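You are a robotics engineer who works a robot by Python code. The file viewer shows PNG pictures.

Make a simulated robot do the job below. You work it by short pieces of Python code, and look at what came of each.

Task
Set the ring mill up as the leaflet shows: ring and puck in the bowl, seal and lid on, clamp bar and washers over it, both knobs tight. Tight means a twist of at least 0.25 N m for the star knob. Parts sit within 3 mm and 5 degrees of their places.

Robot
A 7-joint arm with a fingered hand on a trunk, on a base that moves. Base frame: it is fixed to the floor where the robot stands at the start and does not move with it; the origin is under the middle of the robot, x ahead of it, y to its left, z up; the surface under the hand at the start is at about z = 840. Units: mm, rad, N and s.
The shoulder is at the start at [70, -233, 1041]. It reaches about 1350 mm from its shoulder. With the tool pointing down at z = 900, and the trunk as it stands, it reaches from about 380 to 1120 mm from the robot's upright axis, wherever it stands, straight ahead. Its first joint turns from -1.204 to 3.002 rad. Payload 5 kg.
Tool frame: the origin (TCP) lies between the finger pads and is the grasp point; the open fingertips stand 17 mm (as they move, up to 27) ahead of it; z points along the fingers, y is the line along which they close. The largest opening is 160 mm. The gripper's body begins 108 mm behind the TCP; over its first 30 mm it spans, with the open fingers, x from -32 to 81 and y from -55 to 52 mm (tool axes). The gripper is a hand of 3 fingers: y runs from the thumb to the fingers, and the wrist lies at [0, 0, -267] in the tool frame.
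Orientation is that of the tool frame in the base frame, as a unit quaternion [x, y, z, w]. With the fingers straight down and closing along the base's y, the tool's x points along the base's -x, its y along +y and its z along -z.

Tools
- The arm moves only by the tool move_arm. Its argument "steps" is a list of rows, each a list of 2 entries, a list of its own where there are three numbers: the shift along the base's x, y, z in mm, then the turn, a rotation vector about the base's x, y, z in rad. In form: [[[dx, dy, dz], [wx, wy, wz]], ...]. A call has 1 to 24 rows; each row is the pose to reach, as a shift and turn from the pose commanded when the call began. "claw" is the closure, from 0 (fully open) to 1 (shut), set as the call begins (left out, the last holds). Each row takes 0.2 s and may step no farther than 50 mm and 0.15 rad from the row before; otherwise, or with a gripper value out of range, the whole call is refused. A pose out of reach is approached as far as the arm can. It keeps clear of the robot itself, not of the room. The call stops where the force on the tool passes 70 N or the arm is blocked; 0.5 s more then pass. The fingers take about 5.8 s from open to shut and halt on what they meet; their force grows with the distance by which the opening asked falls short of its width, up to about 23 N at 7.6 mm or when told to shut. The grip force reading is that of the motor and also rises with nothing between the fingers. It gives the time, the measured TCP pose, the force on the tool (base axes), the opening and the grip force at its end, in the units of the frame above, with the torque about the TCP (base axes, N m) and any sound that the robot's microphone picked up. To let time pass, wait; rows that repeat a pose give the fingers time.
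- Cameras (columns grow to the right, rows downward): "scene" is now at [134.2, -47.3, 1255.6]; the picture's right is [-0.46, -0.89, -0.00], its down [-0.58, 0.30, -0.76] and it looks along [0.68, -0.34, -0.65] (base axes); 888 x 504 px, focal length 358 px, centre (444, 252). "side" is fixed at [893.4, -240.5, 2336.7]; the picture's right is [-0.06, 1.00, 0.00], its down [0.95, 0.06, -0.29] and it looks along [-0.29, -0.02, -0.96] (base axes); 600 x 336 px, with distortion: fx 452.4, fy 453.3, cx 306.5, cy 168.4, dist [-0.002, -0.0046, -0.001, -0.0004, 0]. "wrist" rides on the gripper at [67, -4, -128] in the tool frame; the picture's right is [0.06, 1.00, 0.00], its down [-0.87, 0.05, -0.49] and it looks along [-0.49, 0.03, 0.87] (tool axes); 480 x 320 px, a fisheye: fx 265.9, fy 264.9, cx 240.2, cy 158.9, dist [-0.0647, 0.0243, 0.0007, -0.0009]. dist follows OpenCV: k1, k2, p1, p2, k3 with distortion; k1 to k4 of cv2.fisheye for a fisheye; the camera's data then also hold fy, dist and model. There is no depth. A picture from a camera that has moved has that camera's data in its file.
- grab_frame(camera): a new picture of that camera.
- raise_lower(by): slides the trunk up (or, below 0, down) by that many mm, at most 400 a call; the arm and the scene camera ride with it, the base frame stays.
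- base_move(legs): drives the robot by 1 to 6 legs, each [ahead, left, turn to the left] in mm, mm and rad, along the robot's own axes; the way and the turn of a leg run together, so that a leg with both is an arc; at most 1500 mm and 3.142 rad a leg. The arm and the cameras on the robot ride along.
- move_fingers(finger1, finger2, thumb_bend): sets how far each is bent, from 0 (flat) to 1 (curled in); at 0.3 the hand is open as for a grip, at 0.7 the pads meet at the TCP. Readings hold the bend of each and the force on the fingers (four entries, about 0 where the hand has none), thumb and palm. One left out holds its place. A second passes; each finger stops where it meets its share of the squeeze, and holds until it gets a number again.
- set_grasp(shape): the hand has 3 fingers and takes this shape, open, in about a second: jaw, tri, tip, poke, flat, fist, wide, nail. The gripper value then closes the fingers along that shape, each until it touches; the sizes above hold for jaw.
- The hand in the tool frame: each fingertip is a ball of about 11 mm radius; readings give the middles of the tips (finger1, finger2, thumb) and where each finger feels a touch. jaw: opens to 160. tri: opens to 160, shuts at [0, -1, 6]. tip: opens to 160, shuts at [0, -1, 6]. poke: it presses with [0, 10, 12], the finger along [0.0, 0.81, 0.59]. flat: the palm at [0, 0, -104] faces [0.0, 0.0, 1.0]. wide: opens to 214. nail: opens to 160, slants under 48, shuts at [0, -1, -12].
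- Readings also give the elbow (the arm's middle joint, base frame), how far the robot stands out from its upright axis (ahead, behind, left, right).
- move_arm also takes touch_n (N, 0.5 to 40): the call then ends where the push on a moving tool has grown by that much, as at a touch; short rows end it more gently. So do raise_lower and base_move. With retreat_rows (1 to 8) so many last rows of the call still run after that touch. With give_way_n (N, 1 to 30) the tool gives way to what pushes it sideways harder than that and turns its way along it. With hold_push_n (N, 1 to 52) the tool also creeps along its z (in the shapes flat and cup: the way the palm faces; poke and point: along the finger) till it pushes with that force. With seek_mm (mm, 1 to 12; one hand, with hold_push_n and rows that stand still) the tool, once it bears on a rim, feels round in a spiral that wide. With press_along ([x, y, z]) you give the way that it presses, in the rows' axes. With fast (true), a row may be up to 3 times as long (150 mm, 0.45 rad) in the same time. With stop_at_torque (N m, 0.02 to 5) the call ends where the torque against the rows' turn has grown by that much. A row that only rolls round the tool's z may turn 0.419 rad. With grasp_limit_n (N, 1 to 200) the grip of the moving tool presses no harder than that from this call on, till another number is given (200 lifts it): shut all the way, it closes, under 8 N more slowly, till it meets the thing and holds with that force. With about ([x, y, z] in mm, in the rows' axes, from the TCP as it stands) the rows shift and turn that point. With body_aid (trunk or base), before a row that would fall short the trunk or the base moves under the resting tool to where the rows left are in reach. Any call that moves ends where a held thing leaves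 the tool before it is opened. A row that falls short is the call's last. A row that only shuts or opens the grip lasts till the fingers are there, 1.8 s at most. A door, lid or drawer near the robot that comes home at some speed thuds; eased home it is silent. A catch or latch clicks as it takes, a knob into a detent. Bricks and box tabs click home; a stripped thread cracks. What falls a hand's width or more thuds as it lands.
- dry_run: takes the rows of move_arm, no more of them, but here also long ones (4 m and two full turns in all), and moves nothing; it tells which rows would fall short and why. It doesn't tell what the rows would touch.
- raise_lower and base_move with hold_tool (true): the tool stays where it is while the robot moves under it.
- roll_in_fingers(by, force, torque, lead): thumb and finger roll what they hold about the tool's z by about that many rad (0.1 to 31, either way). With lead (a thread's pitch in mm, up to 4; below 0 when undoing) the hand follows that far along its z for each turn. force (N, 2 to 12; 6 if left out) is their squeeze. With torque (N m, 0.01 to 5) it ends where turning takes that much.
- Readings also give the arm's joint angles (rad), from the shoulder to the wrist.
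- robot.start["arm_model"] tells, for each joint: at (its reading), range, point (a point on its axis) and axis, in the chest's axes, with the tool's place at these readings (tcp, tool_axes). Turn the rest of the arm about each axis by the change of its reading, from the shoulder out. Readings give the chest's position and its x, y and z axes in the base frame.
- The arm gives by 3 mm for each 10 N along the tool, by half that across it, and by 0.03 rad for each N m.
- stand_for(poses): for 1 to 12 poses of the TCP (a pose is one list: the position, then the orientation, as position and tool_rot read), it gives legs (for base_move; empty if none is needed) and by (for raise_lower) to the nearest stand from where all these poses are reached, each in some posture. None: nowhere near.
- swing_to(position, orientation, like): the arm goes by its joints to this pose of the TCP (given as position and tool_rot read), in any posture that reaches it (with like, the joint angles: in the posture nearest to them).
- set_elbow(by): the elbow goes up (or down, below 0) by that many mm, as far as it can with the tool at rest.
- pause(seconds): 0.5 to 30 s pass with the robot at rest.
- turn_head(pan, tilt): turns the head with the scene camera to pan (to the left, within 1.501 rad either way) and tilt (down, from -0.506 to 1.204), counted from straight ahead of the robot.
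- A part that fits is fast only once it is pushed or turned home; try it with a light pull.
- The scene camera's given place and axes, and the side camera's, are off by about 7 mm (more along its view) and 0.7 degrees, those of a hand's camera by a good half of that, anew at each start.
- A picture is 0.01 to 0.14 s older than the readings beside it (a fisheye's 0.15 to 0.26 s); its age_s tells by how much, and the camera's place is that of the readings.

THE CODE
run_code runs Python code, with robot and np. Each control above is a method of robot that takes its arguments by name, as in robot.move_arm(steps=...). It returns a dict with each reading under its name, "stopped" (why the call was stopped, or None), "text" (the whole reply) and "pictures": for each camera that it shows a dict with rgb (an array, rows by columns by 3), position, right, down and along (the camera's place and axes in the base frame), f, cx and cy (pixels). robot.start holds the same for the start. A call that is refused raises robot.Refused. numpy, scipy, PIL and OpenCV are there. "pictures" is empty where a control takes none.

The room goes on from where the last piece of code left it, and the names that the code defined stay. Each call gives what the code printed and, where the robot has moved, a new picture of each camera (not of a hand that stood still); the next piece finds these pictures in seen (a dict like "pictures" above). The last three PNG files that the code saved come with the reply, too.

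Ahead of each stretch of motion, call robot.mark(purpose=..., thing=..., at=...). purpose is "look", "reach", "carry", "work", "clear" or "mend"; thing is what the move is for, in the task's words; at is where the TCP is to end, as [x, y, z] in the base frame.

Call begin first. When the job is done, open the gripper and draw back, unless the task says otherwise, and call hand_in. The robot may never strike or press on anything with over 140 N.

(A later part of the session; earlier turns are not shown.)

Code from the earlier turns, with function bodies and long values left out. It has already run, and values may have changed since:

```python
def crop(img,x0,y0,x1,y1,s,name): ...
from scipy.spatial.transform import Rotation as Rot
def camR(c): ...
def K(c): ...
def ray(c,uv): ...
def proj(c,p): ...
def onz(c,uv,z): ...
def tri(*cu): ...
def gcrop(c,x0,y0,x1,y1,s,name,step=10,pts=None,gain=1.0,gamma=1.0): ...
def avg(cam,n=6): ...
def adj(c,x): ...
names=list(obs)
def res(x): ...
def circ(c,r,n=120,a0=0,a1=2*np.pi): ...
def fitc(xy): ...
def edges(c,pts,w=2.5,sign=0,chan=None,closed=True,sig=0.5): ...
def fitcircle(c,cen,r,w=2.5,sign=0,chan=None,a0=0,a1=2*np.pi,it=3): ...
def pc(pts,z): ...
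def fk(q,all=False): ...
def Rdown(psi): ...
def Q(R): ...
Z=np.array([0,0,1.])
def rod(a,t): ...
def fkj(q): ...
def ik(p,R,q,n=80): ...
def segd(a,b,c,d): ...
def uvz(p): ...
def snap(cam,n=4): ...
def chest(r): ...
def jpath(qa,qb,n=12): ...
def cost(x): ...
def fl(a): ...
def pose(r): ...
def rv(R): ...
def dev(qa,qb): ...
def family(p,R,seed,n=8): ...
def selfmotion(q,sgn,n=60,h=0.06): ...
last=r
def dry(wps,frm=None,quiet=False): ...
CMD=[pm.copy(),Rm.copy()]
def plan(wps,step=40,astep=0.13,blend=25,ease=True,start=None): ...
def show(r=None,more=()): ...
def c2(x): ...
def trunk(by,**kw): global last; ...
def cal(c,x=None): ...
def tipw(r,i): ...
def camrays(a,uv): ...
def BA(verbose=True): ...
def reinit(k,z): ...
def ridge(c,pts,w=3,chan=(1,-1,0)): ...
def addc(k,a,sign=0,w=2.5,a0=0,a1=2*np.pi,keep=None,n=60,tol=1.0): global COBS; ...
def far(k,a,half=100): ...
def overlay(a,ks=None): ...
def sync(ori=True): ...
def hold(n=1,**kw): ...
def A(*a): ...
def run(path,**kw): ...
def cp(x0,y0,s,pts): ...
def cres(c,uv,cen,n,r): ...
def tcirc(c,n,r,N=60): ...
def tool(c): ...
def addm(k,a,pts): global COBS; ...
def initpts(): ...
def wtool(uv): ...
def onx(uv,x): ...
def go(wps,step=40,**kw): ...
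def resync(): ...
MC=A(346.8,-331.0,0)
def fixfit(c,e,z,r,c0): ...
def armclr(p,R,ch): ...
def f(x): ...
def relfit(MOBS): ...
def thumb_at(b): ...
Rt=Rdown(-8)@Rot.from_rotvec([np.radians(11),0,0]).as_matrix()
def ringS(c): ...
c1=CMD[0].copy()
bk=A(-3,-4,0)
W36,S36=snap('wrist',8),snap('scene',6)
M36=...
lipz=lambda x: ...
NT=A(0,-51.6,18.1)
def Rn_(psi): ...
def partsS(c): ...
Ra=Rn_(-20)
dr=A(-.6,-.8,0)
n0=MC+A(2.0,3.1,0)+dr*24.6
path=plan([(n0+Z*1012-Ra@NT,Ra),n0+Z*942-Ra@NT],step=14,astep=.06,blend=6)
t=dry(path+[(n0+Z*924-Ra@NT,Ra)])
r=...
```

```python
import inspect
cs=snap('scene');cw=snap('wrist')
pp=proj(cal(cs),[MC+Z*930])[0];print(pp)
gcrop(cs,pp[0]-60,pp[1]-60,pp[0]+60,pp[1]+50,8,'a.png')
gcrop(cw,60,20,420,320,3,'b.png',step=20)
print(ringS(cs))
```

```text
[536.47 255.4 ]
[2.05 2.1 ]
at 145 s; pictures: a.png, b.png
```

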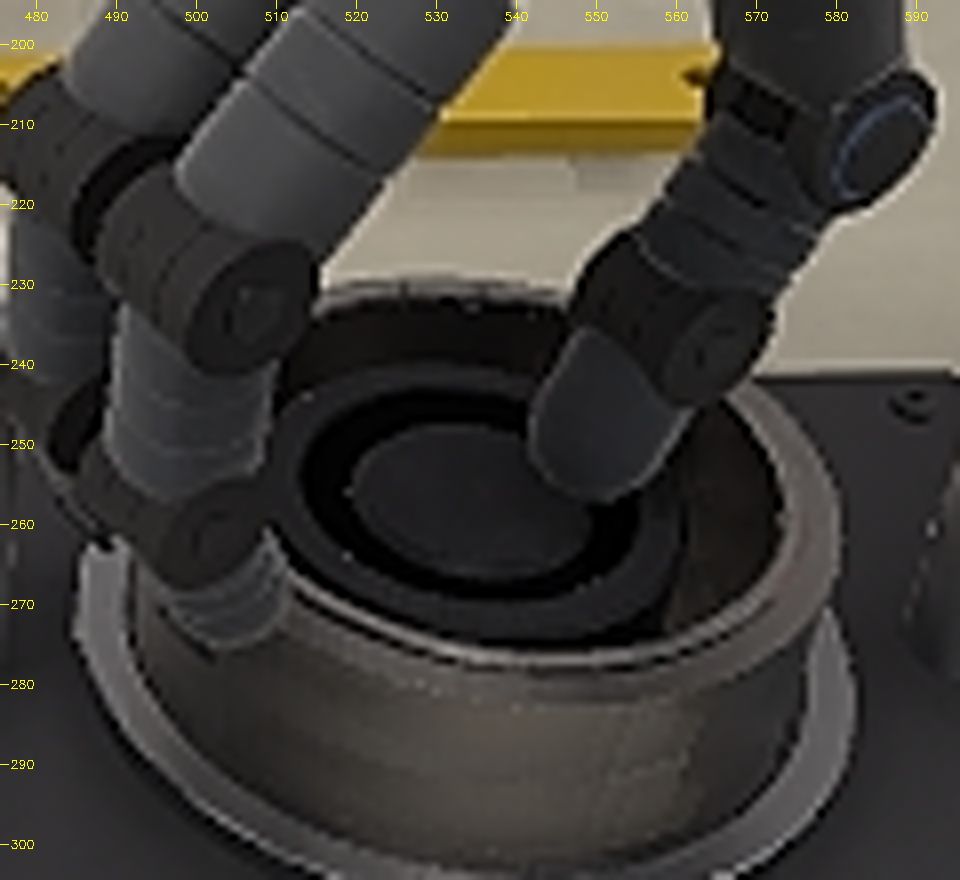

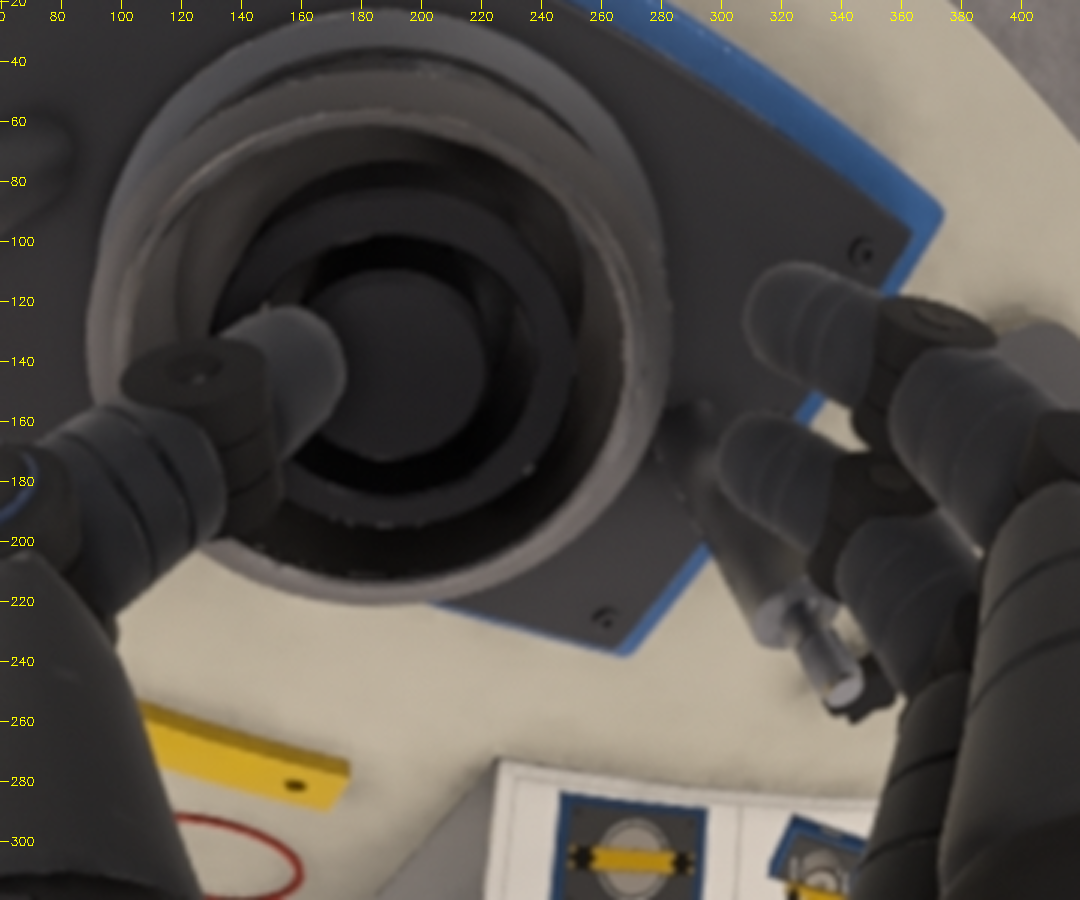

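```python
robot.mark(purpose='mend',thing='ring',at=[347,-308,953])
dr=A(-0.6,-0.8,0)
p0=CMD[0].copy();R0=CMD[1].copy()
r=run([(p0+dr*1.5-Z*.7,R0),(p0+dr*3-Z*1.2,R0),(p0+dr*4.3-Z*1.2,R0),(p0+dr*5.5-Z*1.2,R0)],touch_n=12);show(r,('finger forces','fingertips'))
cs=snap('scene');cw=snap('wrist')
print(ringS(cs))
gcrop(cs,pp[0]-60,pp[1]-60,pp[0]+60,pp[1]+50,8,'a.png',gamma=.7)
gcrop(cw,60,20,420,320,3,'b.png',step=20,gamma=.7)
```

```text
stop: None | p [ 347.3 -307.3  952. ] cmd [ 347.8 -307.2  953.2] psi -20.1 z [0.056, 0.158, -0.986] | F [0.9, 1.4, 1.6] M [-0.09, 0.03, 0.02] w 69.4 g 0.0 | q [2.491, 0.757, -2.014, 2.349, -1.086, 0.679, 1.213] chest z 1039.4 ('finger forces', [0.1, 0.0, 0.0, 0.0, 3.5, 0.0]) ('fingertips', [[14.5, 46.1, 6.5], [-15.7, 45.1, 6.4], [-0.1, -47.4, 5.2]])
    {'touch': [None, None, [6.3, -53.0, 14.8]], "joints allow a turn about the tool's z of": [1.745, -4.189], 'stops so far': 1}
[-2.36 -1.3 ]
at 147 s; pictures: scene, wrist, side, a.png, b.png
```

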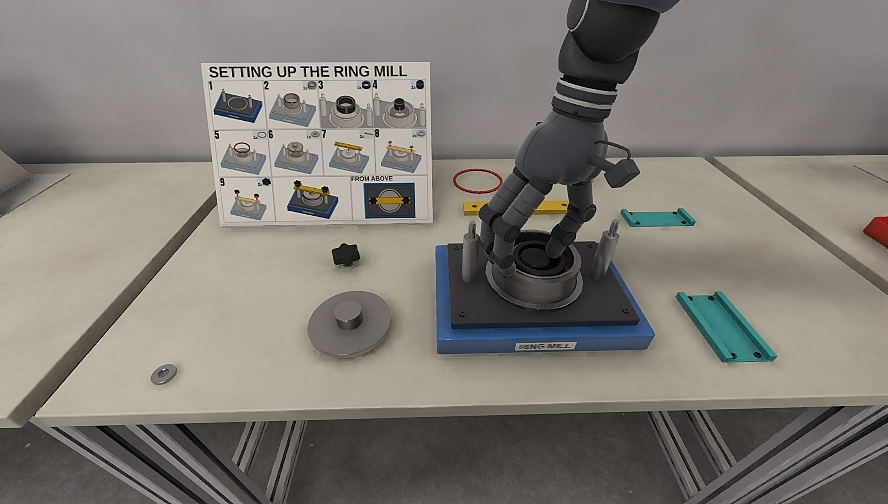

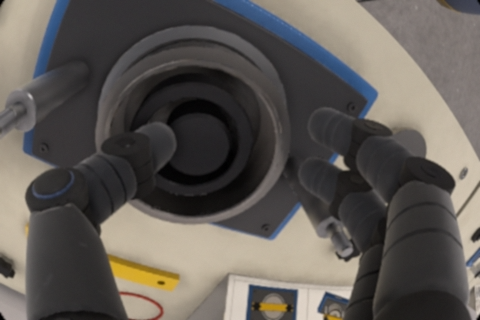

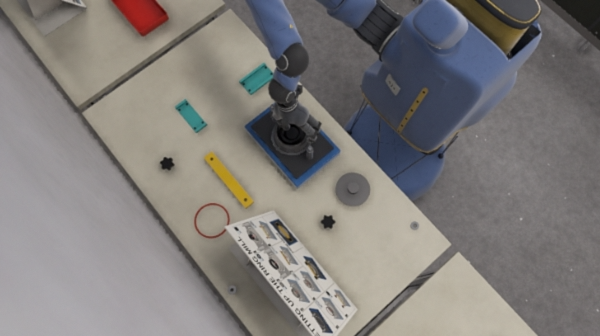

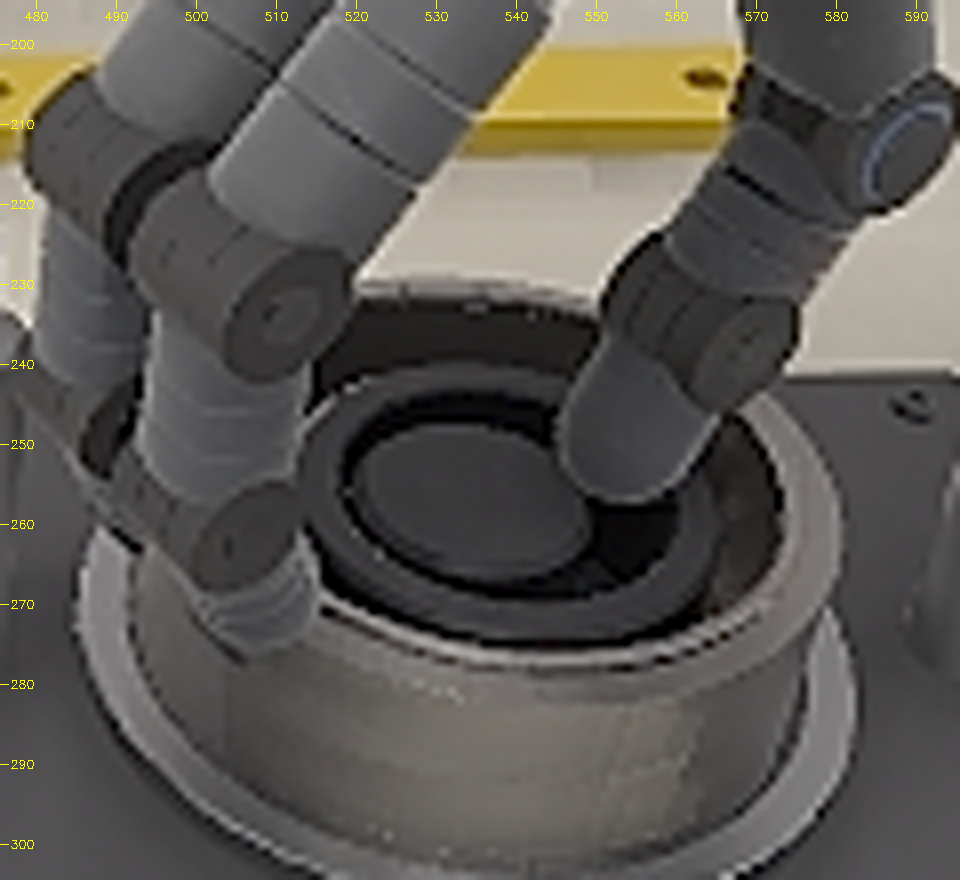

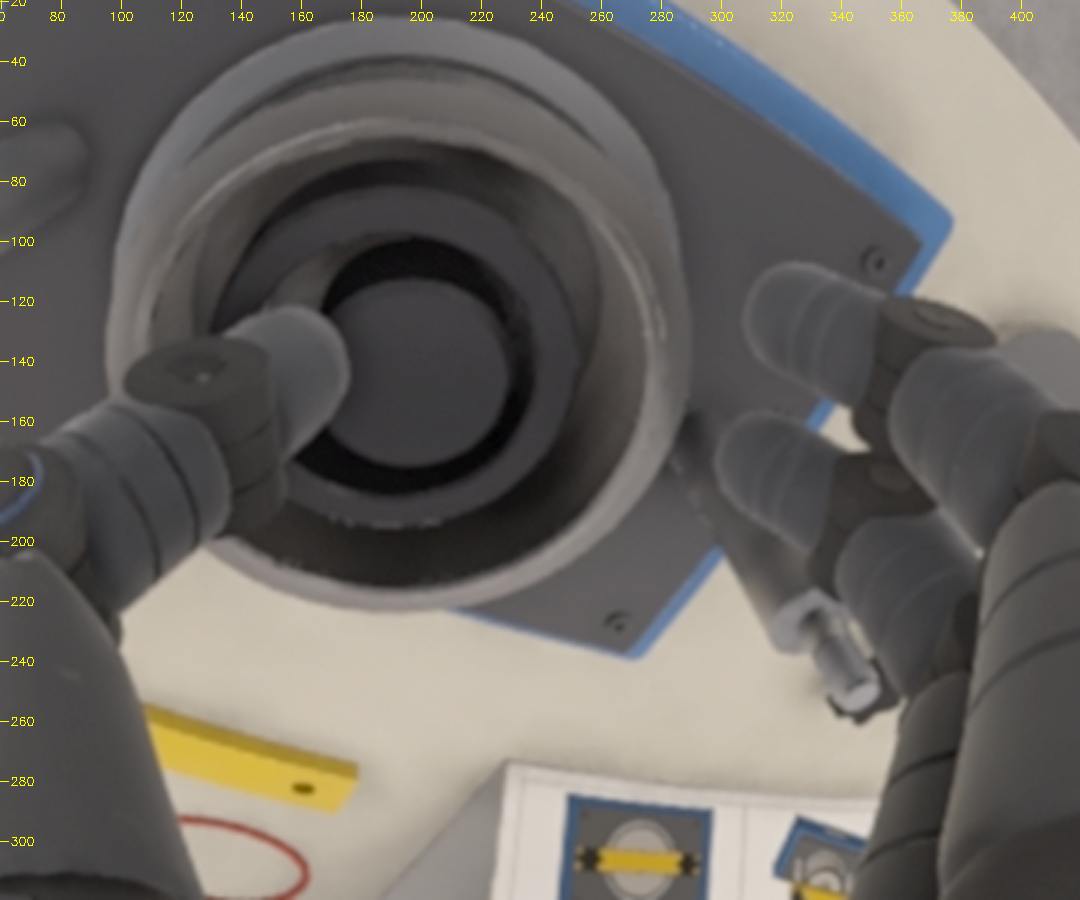

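```python
def meas(c,a0,a1,g0,p0_,name=None):
    cc=cal(c);a0,a1=np.radians(a0),np.radians(a1);E=[]
    l=MC.copy()
    for i in range(2):
        e=edges(cc,circ(A(l[0],l[1],935.6),48.9,70,a0,a1),2.5,1);l,_=fixfit(cc,e,935.6,48.9,MC)
    E.append(e);out={'lip':(l-MC)[:2]}
    for k,r_,sg,o in(('ri',29,1,g0),('ro',37.4,0,g0),('pk',20.2,-1,p0_)):
        g=A(l[0]+o[0],l[1]+o[1],929)
        for i in range(2):
            e=edges(cc,circ(g,r_,70,a0,a1),2.2,sg);x,err=fitc(onz(cc,e,929));g,_=fixfit(cc,e,929,r_,MC)
        E.append(e);out[k]=((g-l)[:2],x[:2]-l[:2],round(x[2],2))
    if name:
        q=np.vstack(E);gcrop(c,q[:,0].min()-15,q[:,1].min()-15,q[:,0].max()+15,q[:,1].max()+15,5 if c['cam']=='wrist' else 8,name,pts=q,gamma=.6)
    return out
print(meas(cw,-70,200,(-1.8,-.5),(1.4,3.4),'a.png'))
print(meas(cs,-70,200,(-1.8,-.5),(1.4,3.4),'b.png'))
```

```text
{'lip': array([0.51, 0.46]), 'ri': (array([-1.57, -0.33]), array([-1.58, -0.34]), np.float64(29.02)), 'ro': (array([-1.85, -0.33]), array([-1.86, -0.62]), np.float64(37.73)), 'pk': (array([0.33, 2.8 ]), array([0.26, 2.65]), np.float64(20.65))}
{'lip': array([-0.63, -1.38]), 'ri': (array([-1.44, -0.34]), array([-1.5 , -0.46]), np.float64(29.16)), 'ro': (array([-2.21,  1.55]), array([-2.7 ,  1.63]), np.float64(38.84)), 'pk': (array([1.33, 4.71]), array([1.1 , 4.47]), np.float64(20.95))}
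at 147 s; pictures: a.png, b.png
```

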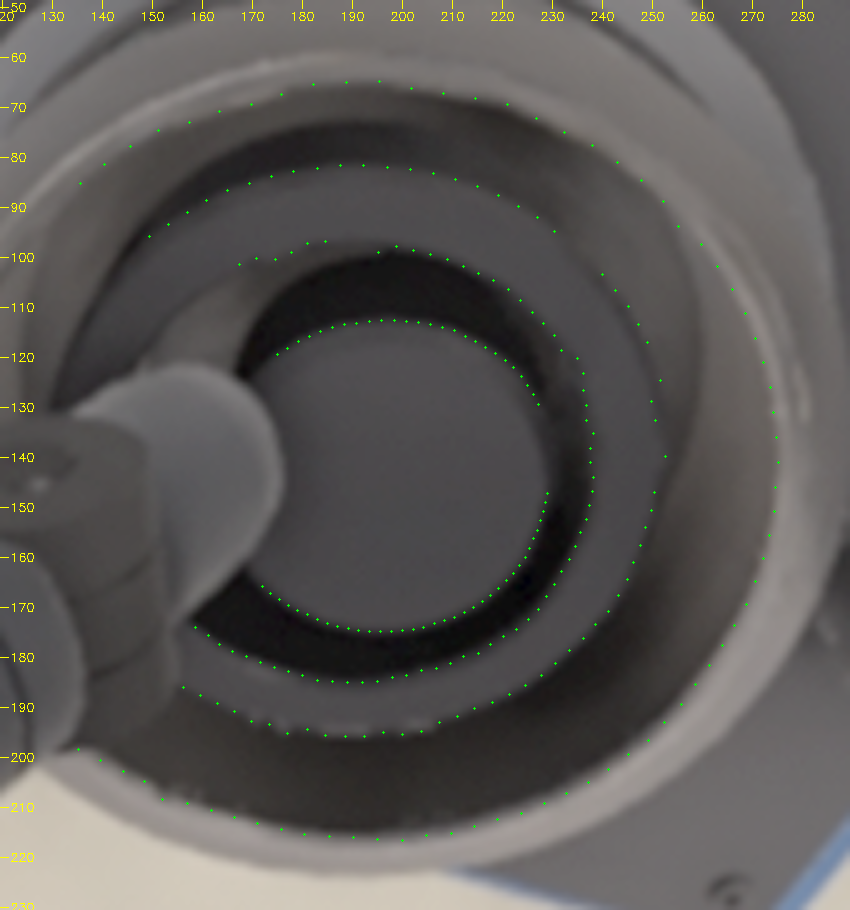

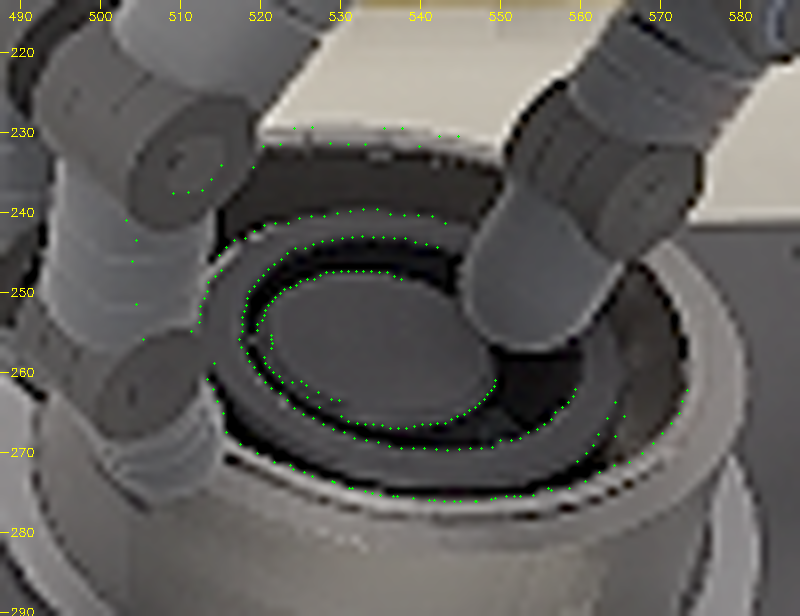

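```python
pw,Rw=tool(cw);print('pic pose',pw,'cmd',CMD[0])
Cb=MC+A(.5,.45,0)+fl(CMD[0]-pw) if False else MC+A(.5,.45,0)+A(*(CMD[0]-pw)[:2],0)   # bowl centre in commanded coordinates
tc=CMD[0]+Rw@A(6.3,-53,14.8);print('corner r',np.linalg.norm((tc-Cb-A(-1.6,-.35,0))[:2]),tc[2])
d=A(.2,.98,0);Rb=Rn_(-10)
nt=Cb+d*25.6;nt[2]=927.0
pb=nt-Rb@NT;print(pb)
robot.mark(purpose='mend',thing='puck',at=pb.tolist())
p0=CMD[0].copy();R0=CMD[1].copy()
path=plan([(p0-dr*1.2+Z*1.5,R0),(p0-dr*2+Z*8,R0),(pb+Z*7.5,Rb),(pb+Z*4,Rb)],step=9,blend=2)
r=run(path);show(r,('finger forces',))
cw=snap('wrist');cs=snap('scene')
pw,Rw=tool(cw);m=meas(cw,130,385,(-1.6,-.4),(.6,3),'a.png');print(m)
print('nail rel bowl',pw+Rw@NT-MC-A(*m['lip'],0))
gcrop(cs,pp[0]-80,pp[1]-60,pp[0]+60,pp[1]+50,7,'b.png',gamma=.7)
```

```text
pic pose [ 347.56 -306.31  952.3 ] cmd [ 347.8 -307.2  953.2]
corner r 29.118300227208934 929.7546178069559
[ 373.8  -269.72  961.66]
stop: None | p [ 371.6 -270.9  965. ] cmd [ 373.8  -269.72  965.66] psi -30.0 z [0.172, 0.298, -0.939] | F [-0.1, 0.0, -0.7] M [-0.01, 0.02, 0.01] w 70.2 g 0.0 | q [2.433, 0.826, -1.948, 2.361, -0.946, 0.672, 1.473] chest z 1039.5 ('finger forces', [0.0, 0.1, 0.0, 0.0, 0.0, 0.0])
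    {"joints allow a turn about the tool's z of": [1.396, -4.363], 'stops so far': 1}
{'lip': array([0.4 , 1.67]), 'ri': (array([-1.34, -0.46]), array([-1.35, -0.47]), np.float64(29.02)), 'ro': (array([-2.7 , -0.69]), array([-2.45, -0.6 ]), np.float64(37.62)), 'pk': (array([0.56, 4.13]), array([0.84, 4.26]), np.float64(20.43))}
nail rel bowl [  3.73  23.1  929.8 ]
at 148 s; pictures: scene, wrist, side, a.png, b.png
```

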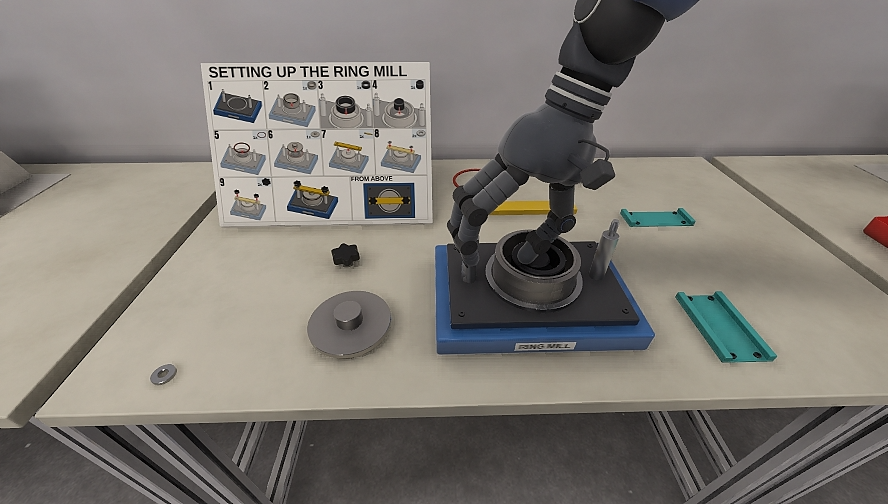

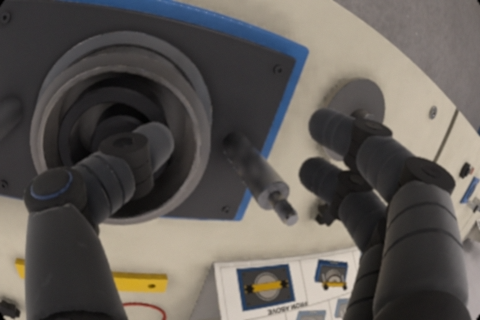

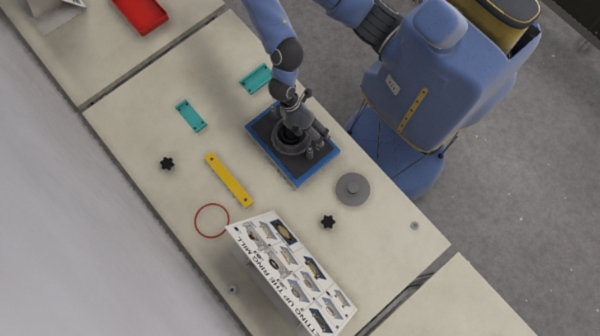

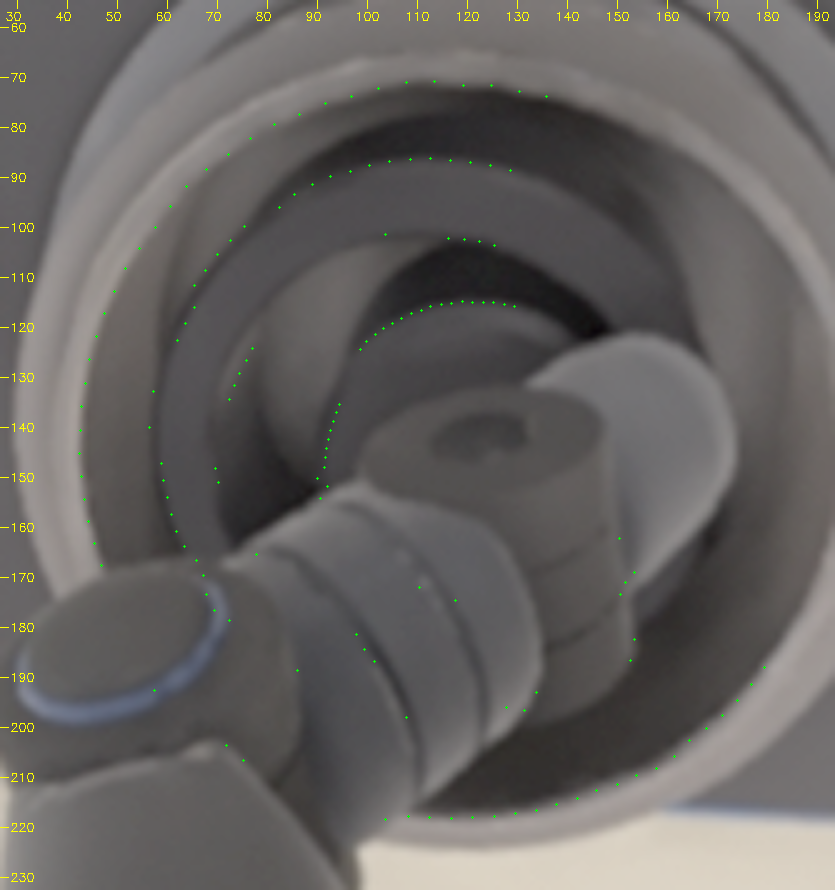

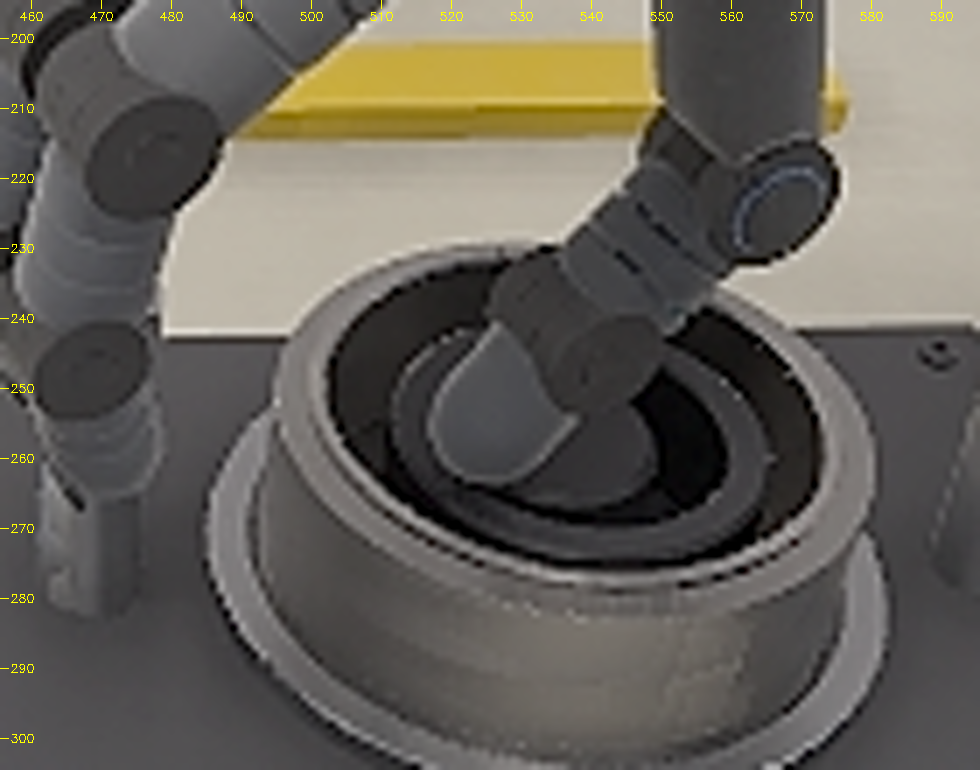

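```python
import types
used=set()
for k,f in list(globals().items()):
    if isinstance(f,types.FunctionType) and f.__globals__ is globals():
        def names(co):
            s=set(co.co_names)
            for c_ in co.co_consts:
                if isinstance(c_,types.CodeType): s|=names(c_)
            return s
        for n in names(f.__code__):
            if n in globals() and not callable(globals()[n]) and not isinstance(globals()[n],types.ModuleType): used.add((n,k))
from collections import defaultdict
dd=defaultdict(list)
for n,k in used: dd[n].append(k)
print(dict(dd))
def Rdown(psi): return Rot.from_rotvec([0,0,np.radians(psi)]).as_matrix()@np.diag([-1.,1,-1])
print(Rn_(-20),Ra)
for i in range(3): print(tipw(last,i))
```

```text
{'LT1': ['armclr'], 'MC': ['partsS', 'meas', 'relfit', 'ringS'], 'r_': ['relfit', 'ik', 'fkj', 'c2', 'selfmotion', 'plan', 'family', 'cost', 'BA'], 'V': ['uvz', 'cost'], 'CMD': ['sync', 'show', 'c2', 'resync', 'f', '_run', 'plan', 'hold', 'trunk'], 'CS': ['reinit'], 'MT': ['tool', 'wtool'], 'LOG': ['run'], 'CIR': ['overlay', 'BA', 'far', 'reinit', 'addc'], 'WT': ['onx'], 'TA0': ['fkj'], 'J0': ['fk', 'fkj'], 'PTS': ['initpts', 'BA'], 'ch': ['selfmotion', 'family', 'jpath'], 'last': ['resync', 'f', '_run', 'dry', 'show', 'trunk', 'sync'], 'JAn': ['fkj'], 'c_': ['plan', 'ridge', 'fitc', 'circ', 'edges', 'ray'], 'AM': ['fk'], 'C': ['res'], 'COBS': ['BA', 'addm', 'addc'], 'Z': ['trunk', 'ringS', 'partsS', 'uvz'], 'JP': ['fk', 'fkj'], 'JR': ['ik', 'selfmotion', 'family', 'cost'], 'x': ['fitc', 'fixfit', 'BA', 'relfit'], 'PICS': ['addc', 'camrays', 'overlay', 'BA', 'initpts', 'far'], 'TCP0': ['fkj'], 'robot': ['avg', 'snap', 'dry', '_run', 'trunk'], 'MO': ['cal', 'BA'], 'qs': ['cost'], 'MR': ['wtool', 'tool'], 'SOBS': ['BA'], 'W16': ['wtool'],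 'Rh': ['selfmotion', 'armclr', 'family', 'jpath'], 'EXTRA': ['BA'], 'obs': ['res'], 'qe': ['cost'], 'U': ['uvz'], 'Rt': ['thumb_at'], 'POBS': ['BA', 'initpts'], 'R0': ['Rdown'], 'JB': ['armclr'], 'JA': ['fk'], 'S1': ['reinit'], 'LT0': ['armclr'], 'TH': ['thumb_at'], 'S': ['pc']}
[[-0.94  0.34  0.06]
 [ 0.34  0.93  0.16]
 [ 0.    0.17 -0.98]] [[-0.94  0.34  0.06]
 [ 0.34  0.93  0.16]
 [ 0.    0.17 -0.98]]
[ 381.82 -224.24  974.78]
[ 407.48 -240.18  974.51]
[ 350.34 -307.69  944.94]
at 148 s; pictures: none, as the robot has not moved
```

```python
Rb=Rn_(-12);nt=MC+A(.5,.8,0)+d*26.0;nt[2]=927.0
pb=nt-Rb@NT
r=go([(pb+Z*3.5,Rb)],step=15,astep=.1);show(r,('finger forces',))
cw=snap('wrist');cs=snap('scene')
pw,Rw=tool(cw);m=meas(cw,130,260,(-1.6,-.4),(.6,3));print(m)
cc=cal(cw);e=np.vstack([edges(cc,circ(MC+Z*935.6,48.9,90,np.radians(-20),np.radians(265)),2.5,1)]);l,er=fixfit(cc,e,935.6,48.9,MC);print(l-MC,er)
print('nail rel bowl',pw+Rw@NT-A(l[0],l[1],0), 'cmd',CMD[0]+Rb@NT-MC)
gcrop(cw,20,40,260,240,4,'a.png',pts=e,gamma=.7)
gcrop(cs,pp[0]-80,pp[1]-60,pp[0]+60,pp[1]+50,7,'b.png',gamma=.7)
```

```text
stop: None | p [ 364.  -257.3  956.4] cmd [ 362.41 -258.09  957.29] psi -12.2 z [0.038, 0.17, -0.985] | F [1.2, -0.2, 1.7] M [-0.08, -0.01, 0.03] w 70.2 g 0.1 | q [2.478, 0.681, -1.96, 2.367, -1.019, 0.7, 1.211] chest z 1039.2 ('finger forces', [0.0, 0.0, 0.1, 0.0, 1.6, 0.1])
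    {'touch': [None, None, [-4.9, -53.3, 17.9]], "joints allow a turn about the tool's z of": [1.745, -4.189], 'stops so far': 1}
{'lip': array([0.71, 1.69]), 'ri': (array([-2.63, -1.76]), array([-3.07, -1.85]), np.float64(28.7)), 'ro': (array([-2.77, -1.39]), array([-2.69, -1.36]), np.float64(37.47)), 'pk': (array([0.63, 3.  ]), array([2.25, 3.38]), np.float64(21.49))}
[  0.76   1.5  935.6 ] 0.1644426808065944
nail rel bowl [  7.16  26.89 930.14] cmd [  5.7   26.28 930.5 ]
at 150 s; pictures: scene, wrist, side, a.png, b.png
```

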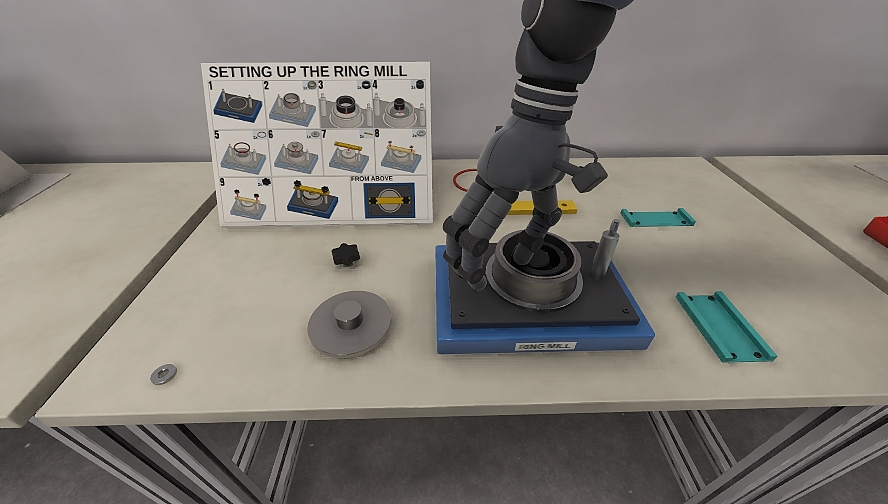

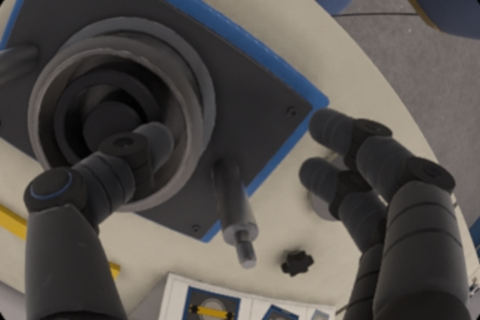

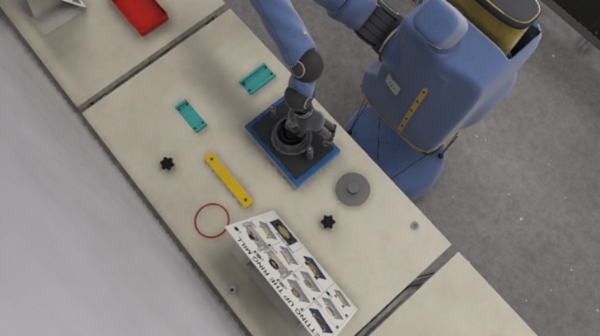

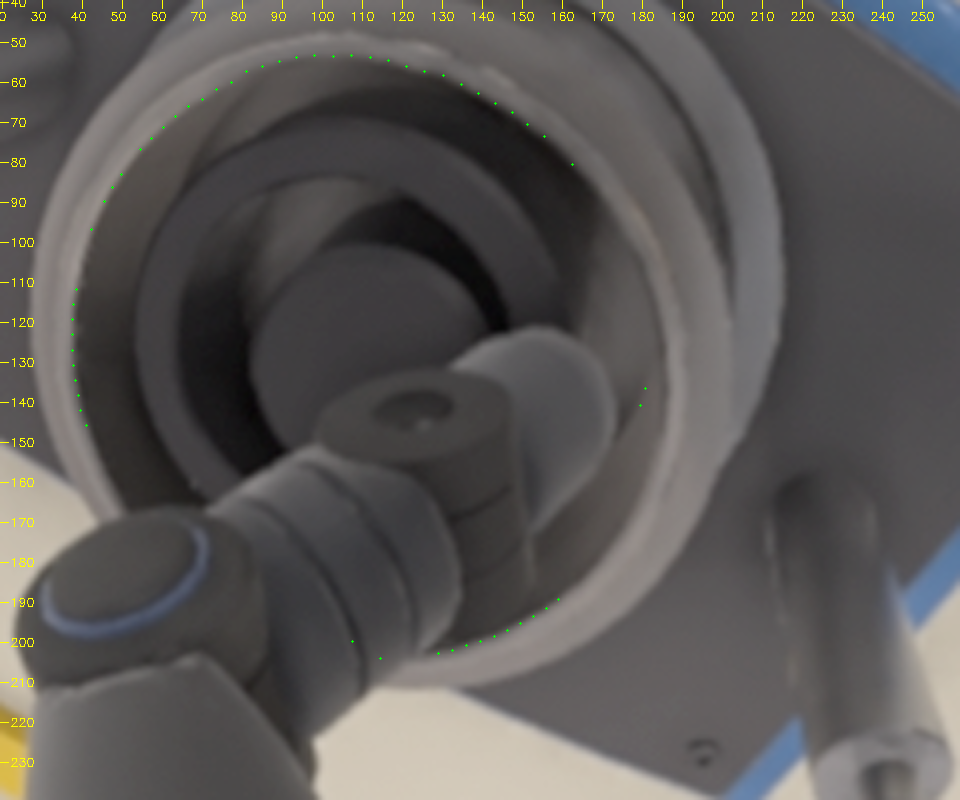

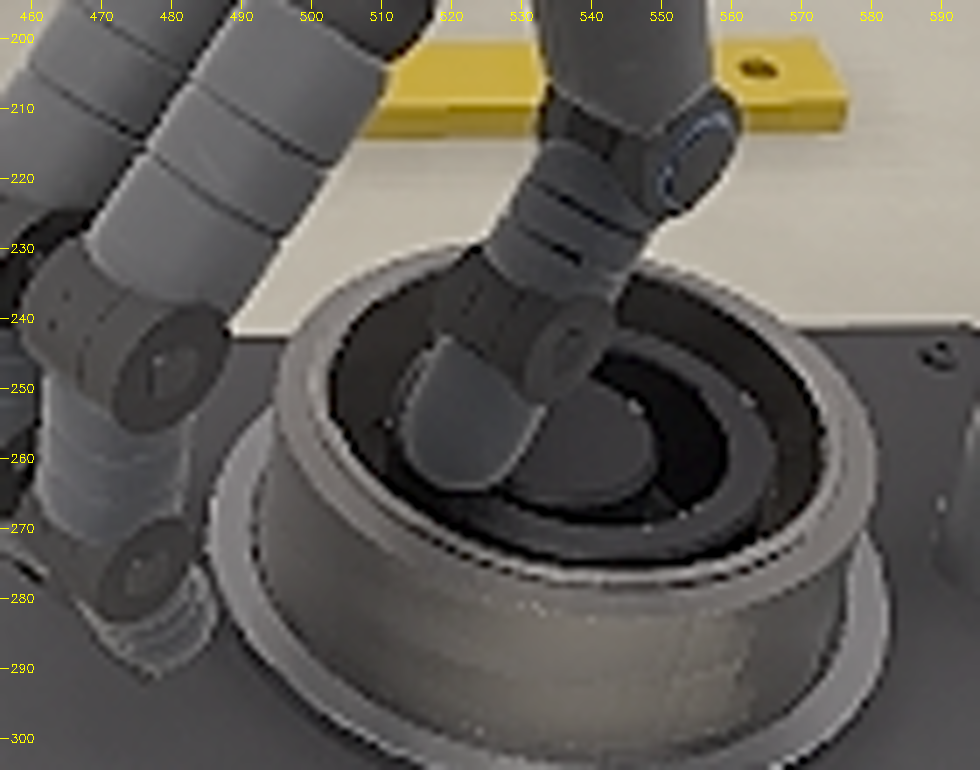

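```python
def offS(c):
    cc=cal(c);o={}
    for k,r_,sg,g0,a0,a1 in(('ri',29,1,(-1.6,-.4),140,300),('pk',20.4,-1,(.5,2),150,300)):
        g=MC+A(g0[0]-.4,g0[1]-.8,929)
        for i in range(2):
            e=edges(cc,circ(g,r_,60,np.radians(a0),np.radians(a1)),2.6,sg);g,_=fixfit(cc,e,929,r_,g)
        o[k]=(g-MC)[:2]
    return o
o0=offS(cs);print(o0)
pA=CMD[0].copy();RA=CMD[1].copy()
r=run([(pA-d*1.0+Z*.6,RA),(pA-d*1.7-Z*.2,RA),(pA-d*1.9-Z*1.2,RA),(pA-d*2.3-Z*2.2,RA)],touch_n=5);show(r,('finger forces',))
cs=snap('scene');print(offS(cs));cw=snap('wrist');pw,Rw=tool(cw);print(pw+Rw@NT-A(l[0],l[1],0))
gcrop(cs,pp[0]-80,pp[1]-60,pp[0]+60,pp[1]+50,7,'b.png',gamma=.7)
```

```text
{'ri': array([-2.1 , -2.25]), 'pk': array([0.69, 3.1 ])}
stop: None | p [ 363.1 -260.4  955.5] cmd [ 361.95 -260.34  955.09] psi -12.3 z [0.039, 0.172, -0.984] | F [0.4, -0.4, 0.0] M [-0.01, 0.0, 0.02] w 70.0 g 0.0 | q [2.475, 0.686, -1.963, 2.365, -1.023, 0.698, 1.203] chest z 1039.2 ('finger forces', [0.0, 0.0, 0.0, 0.0, 0.0, 0.0])
    {"joints allow a turn about the tool's z of": [1.745, -4.189], 'stops so far': 1}
{'ri': array([-2.11, -2.49]), 'pk': array([0.48, 3.73])}
[  5.4   24.09 928.11]
at 151 s; pictures: scene, wrist, side, b.png
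```

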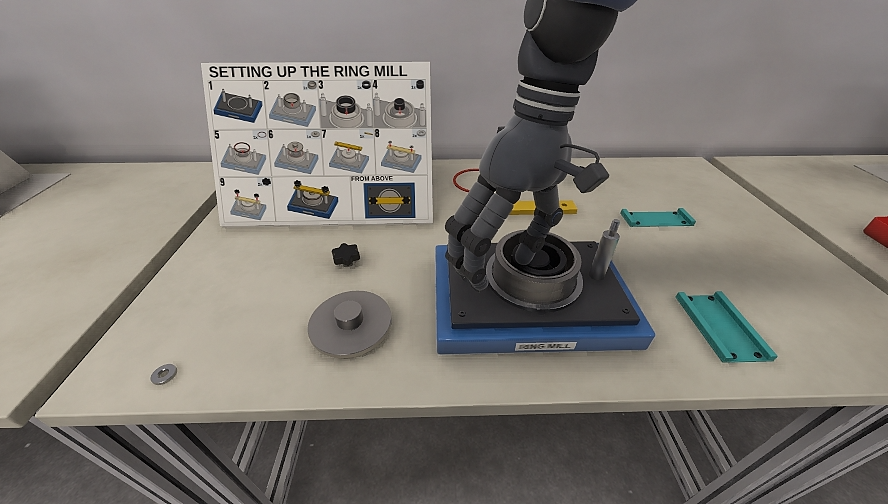

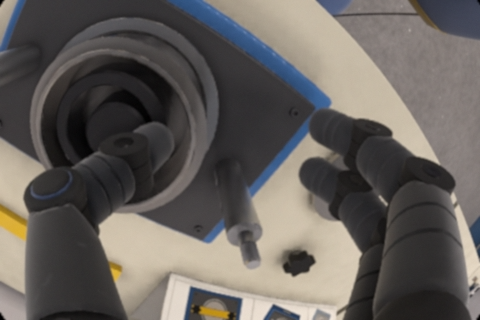

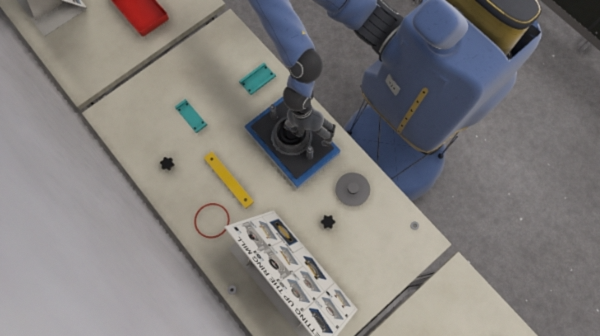

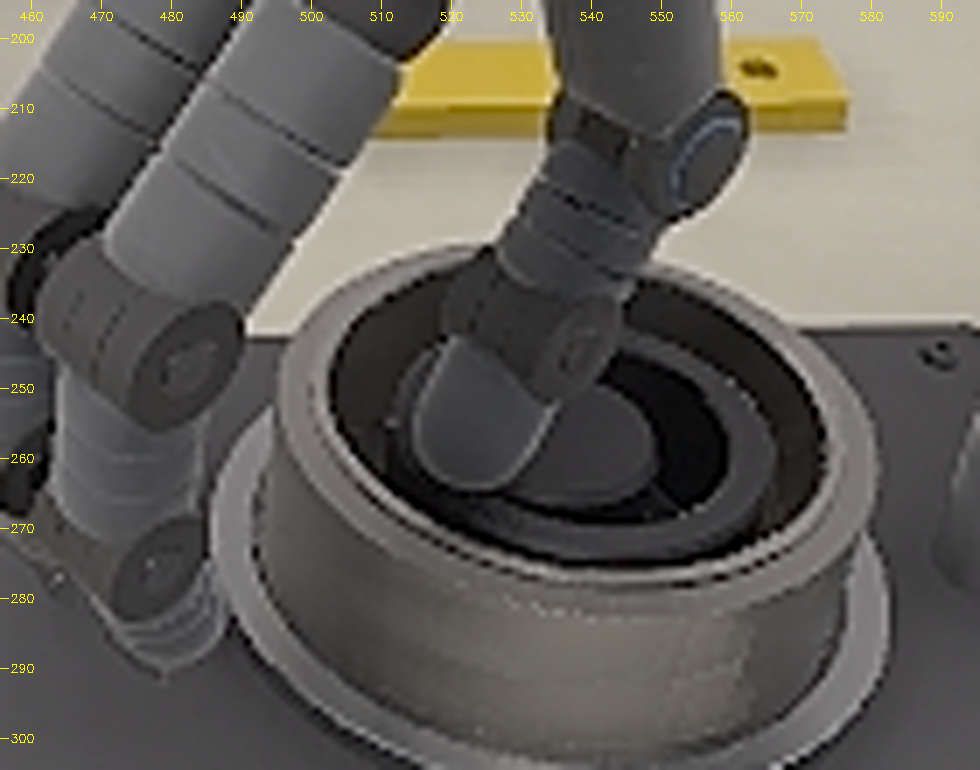

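```python
pA=CMD[0].copy()
r=run([(pA-d*.2-Z*1.1,RA),(pA-d*1.1-Z*1.5,RA),(pA-d*2.0-Z*1.5,RA),(pA-d*2.7-Z*1.5,RA)],touch_n=9);show(r,('finger forces',))
cs=snap('scene');print(offS(cs));cw=snap('wrist');pw,Rw=tool(cw);print(pw+Rw@NT-A(l[0],l[1],0))
print(meas(cw,130,260,(-1.6,-.4),(.3,1)))
gcrop(cs,pp[0]-80,pp[1]-60,pp[0]+60,pp[1]+50,7,'b.png',gamma=.7)
```

```text
stop: None | p [ 362.4 -261.7  955.1] cmd [ 361.41 -262.99  953.59] psi -12.3 z [0.038, 0.17, -0.985] | F [0.8, 1.0, -0.3] M [-0.02, -0.01, -0.03] w 69.7 g 0.1 | q [2.475, 0.688, -1.963, 2.365, -1.025, 0.696, 1.201] chest z 1039.2 ('finger forces', [0.0, 0.0, 0.0, 0.0, 1.0, 0.0])
    {'touch': [None, None, [-0.6, -51.0, 17.7]], "joints allow a turn about the tool's z of": [1.745, -4.189], 'stops so far': 1}
{'ri': array([-2.11, -2.34]), 'pk': array([0.49, 3.66])}
[  4.98  22.74 927.92]
{'lip': array([-0.59,  0.9 ]), 'ri': (array([-2.27, -2.01]), array([-2.32, -2.01]), np.float64(28.98)), 'ro': (array([-2.82, -1.38]), array([-2.74, -1.35]), np.float64(37.45)), 'pk': (array([0.5 , 2.78]), array([1.43, 3.05]), np.float64(20.94))}
at 152 s; pictures: scene, wrist, side, b.png
```

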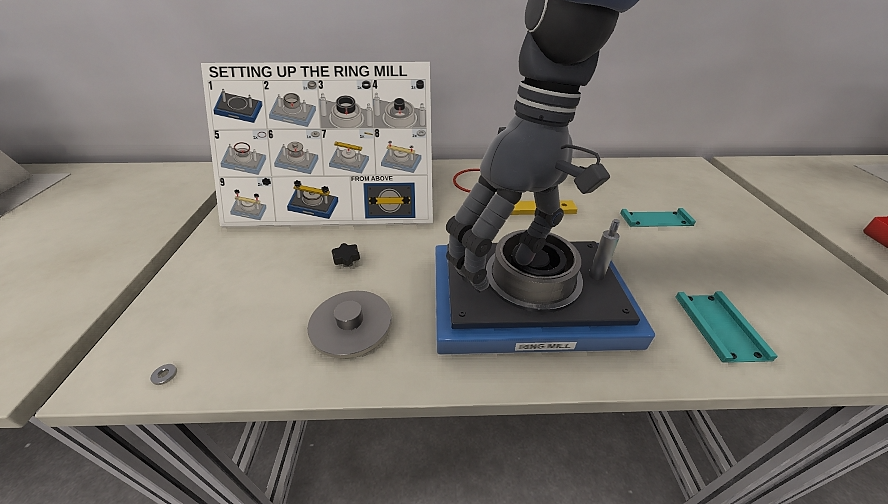

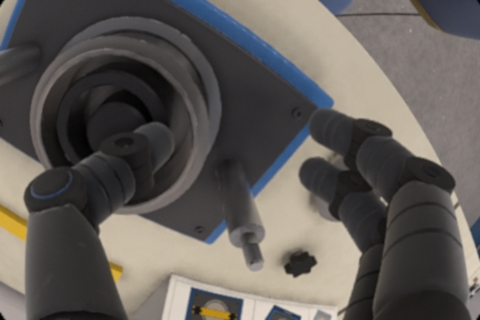

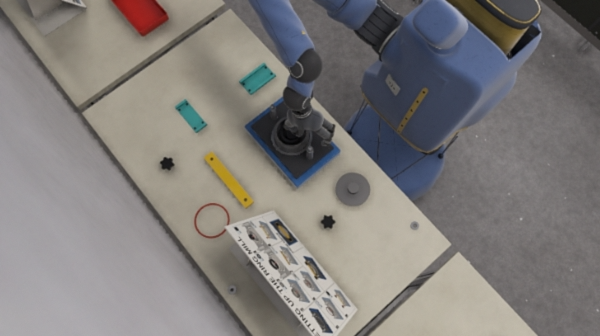

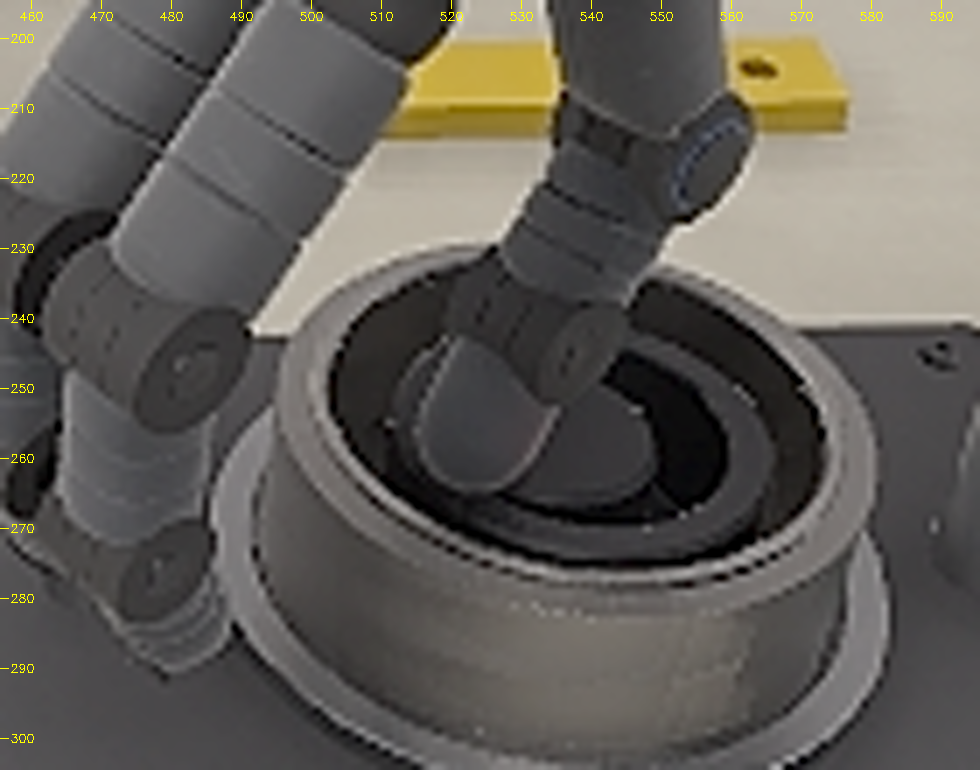

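```python
pA=CMD[0].copy()
r=run([(pA-d*1.0-Z*.6,RA),(pA-d*2.1-Z*.7,RA),(pA-d*3.1-Z*.7,RA)],touch_n=9);show(r,('finger forces',))
cs=snap('scene');print(offS(cs));cw=snap('wrist');pw,Rw=tool(cw);print(pw+Rw@NT-A(l[0],l[1],0))
print(meas(cw,130,260,(-1.6,-.4),(.3,1),'a.png'))
gcrop(cs,pp[0]-80,pp[1]-60,pp[0]+60,pp[1]+50,7,'b.png',gamma=.7)
```

```text
stop: None | p [ 362.2 -266.   953.4] cmd [ 360.79 -266.03  952.89] psi -12.3 z [0.038, 0.17, -0.985] | F [-0.3, 1.2, 2.5] M [-0.11, 0.02, 0.0] w 69.8 g 0.0 | q [2.473, 0.693, -1.969, 2.363, -1.03, 0.695, 1.189] chest z 1039.2 ('finger forces', [0.1, 0.0, 0.0, 0.0, 3.3, 0.0])
    {'touch': [None, None, [-0.8, -52.1, 16.4]], "joints allow a turn about the tool's z of": [1.745, -4.189], 'stops so far': 1}
{'ri': array([-2.05, -2.51]), 'pk': array([-0.65, -0.51])}
[  4.76  17.87 925.52]
{'lip': array([0.7 , 1.44]), 'ri': (array([-1.86, -2.21]), array([-0.43, -1.94]), np.float64(29.98)), 'ro': (array([-2.64, -1.2 ]), array([-2.68, -1.2 ]), np.float64(37.36)), 'pk': (array([0.14, 0.62]), array([0.43, 0.65]), np.float64(20.43))}
at 153 s; pictures: scene, wrist, side, a.png, b.png
```

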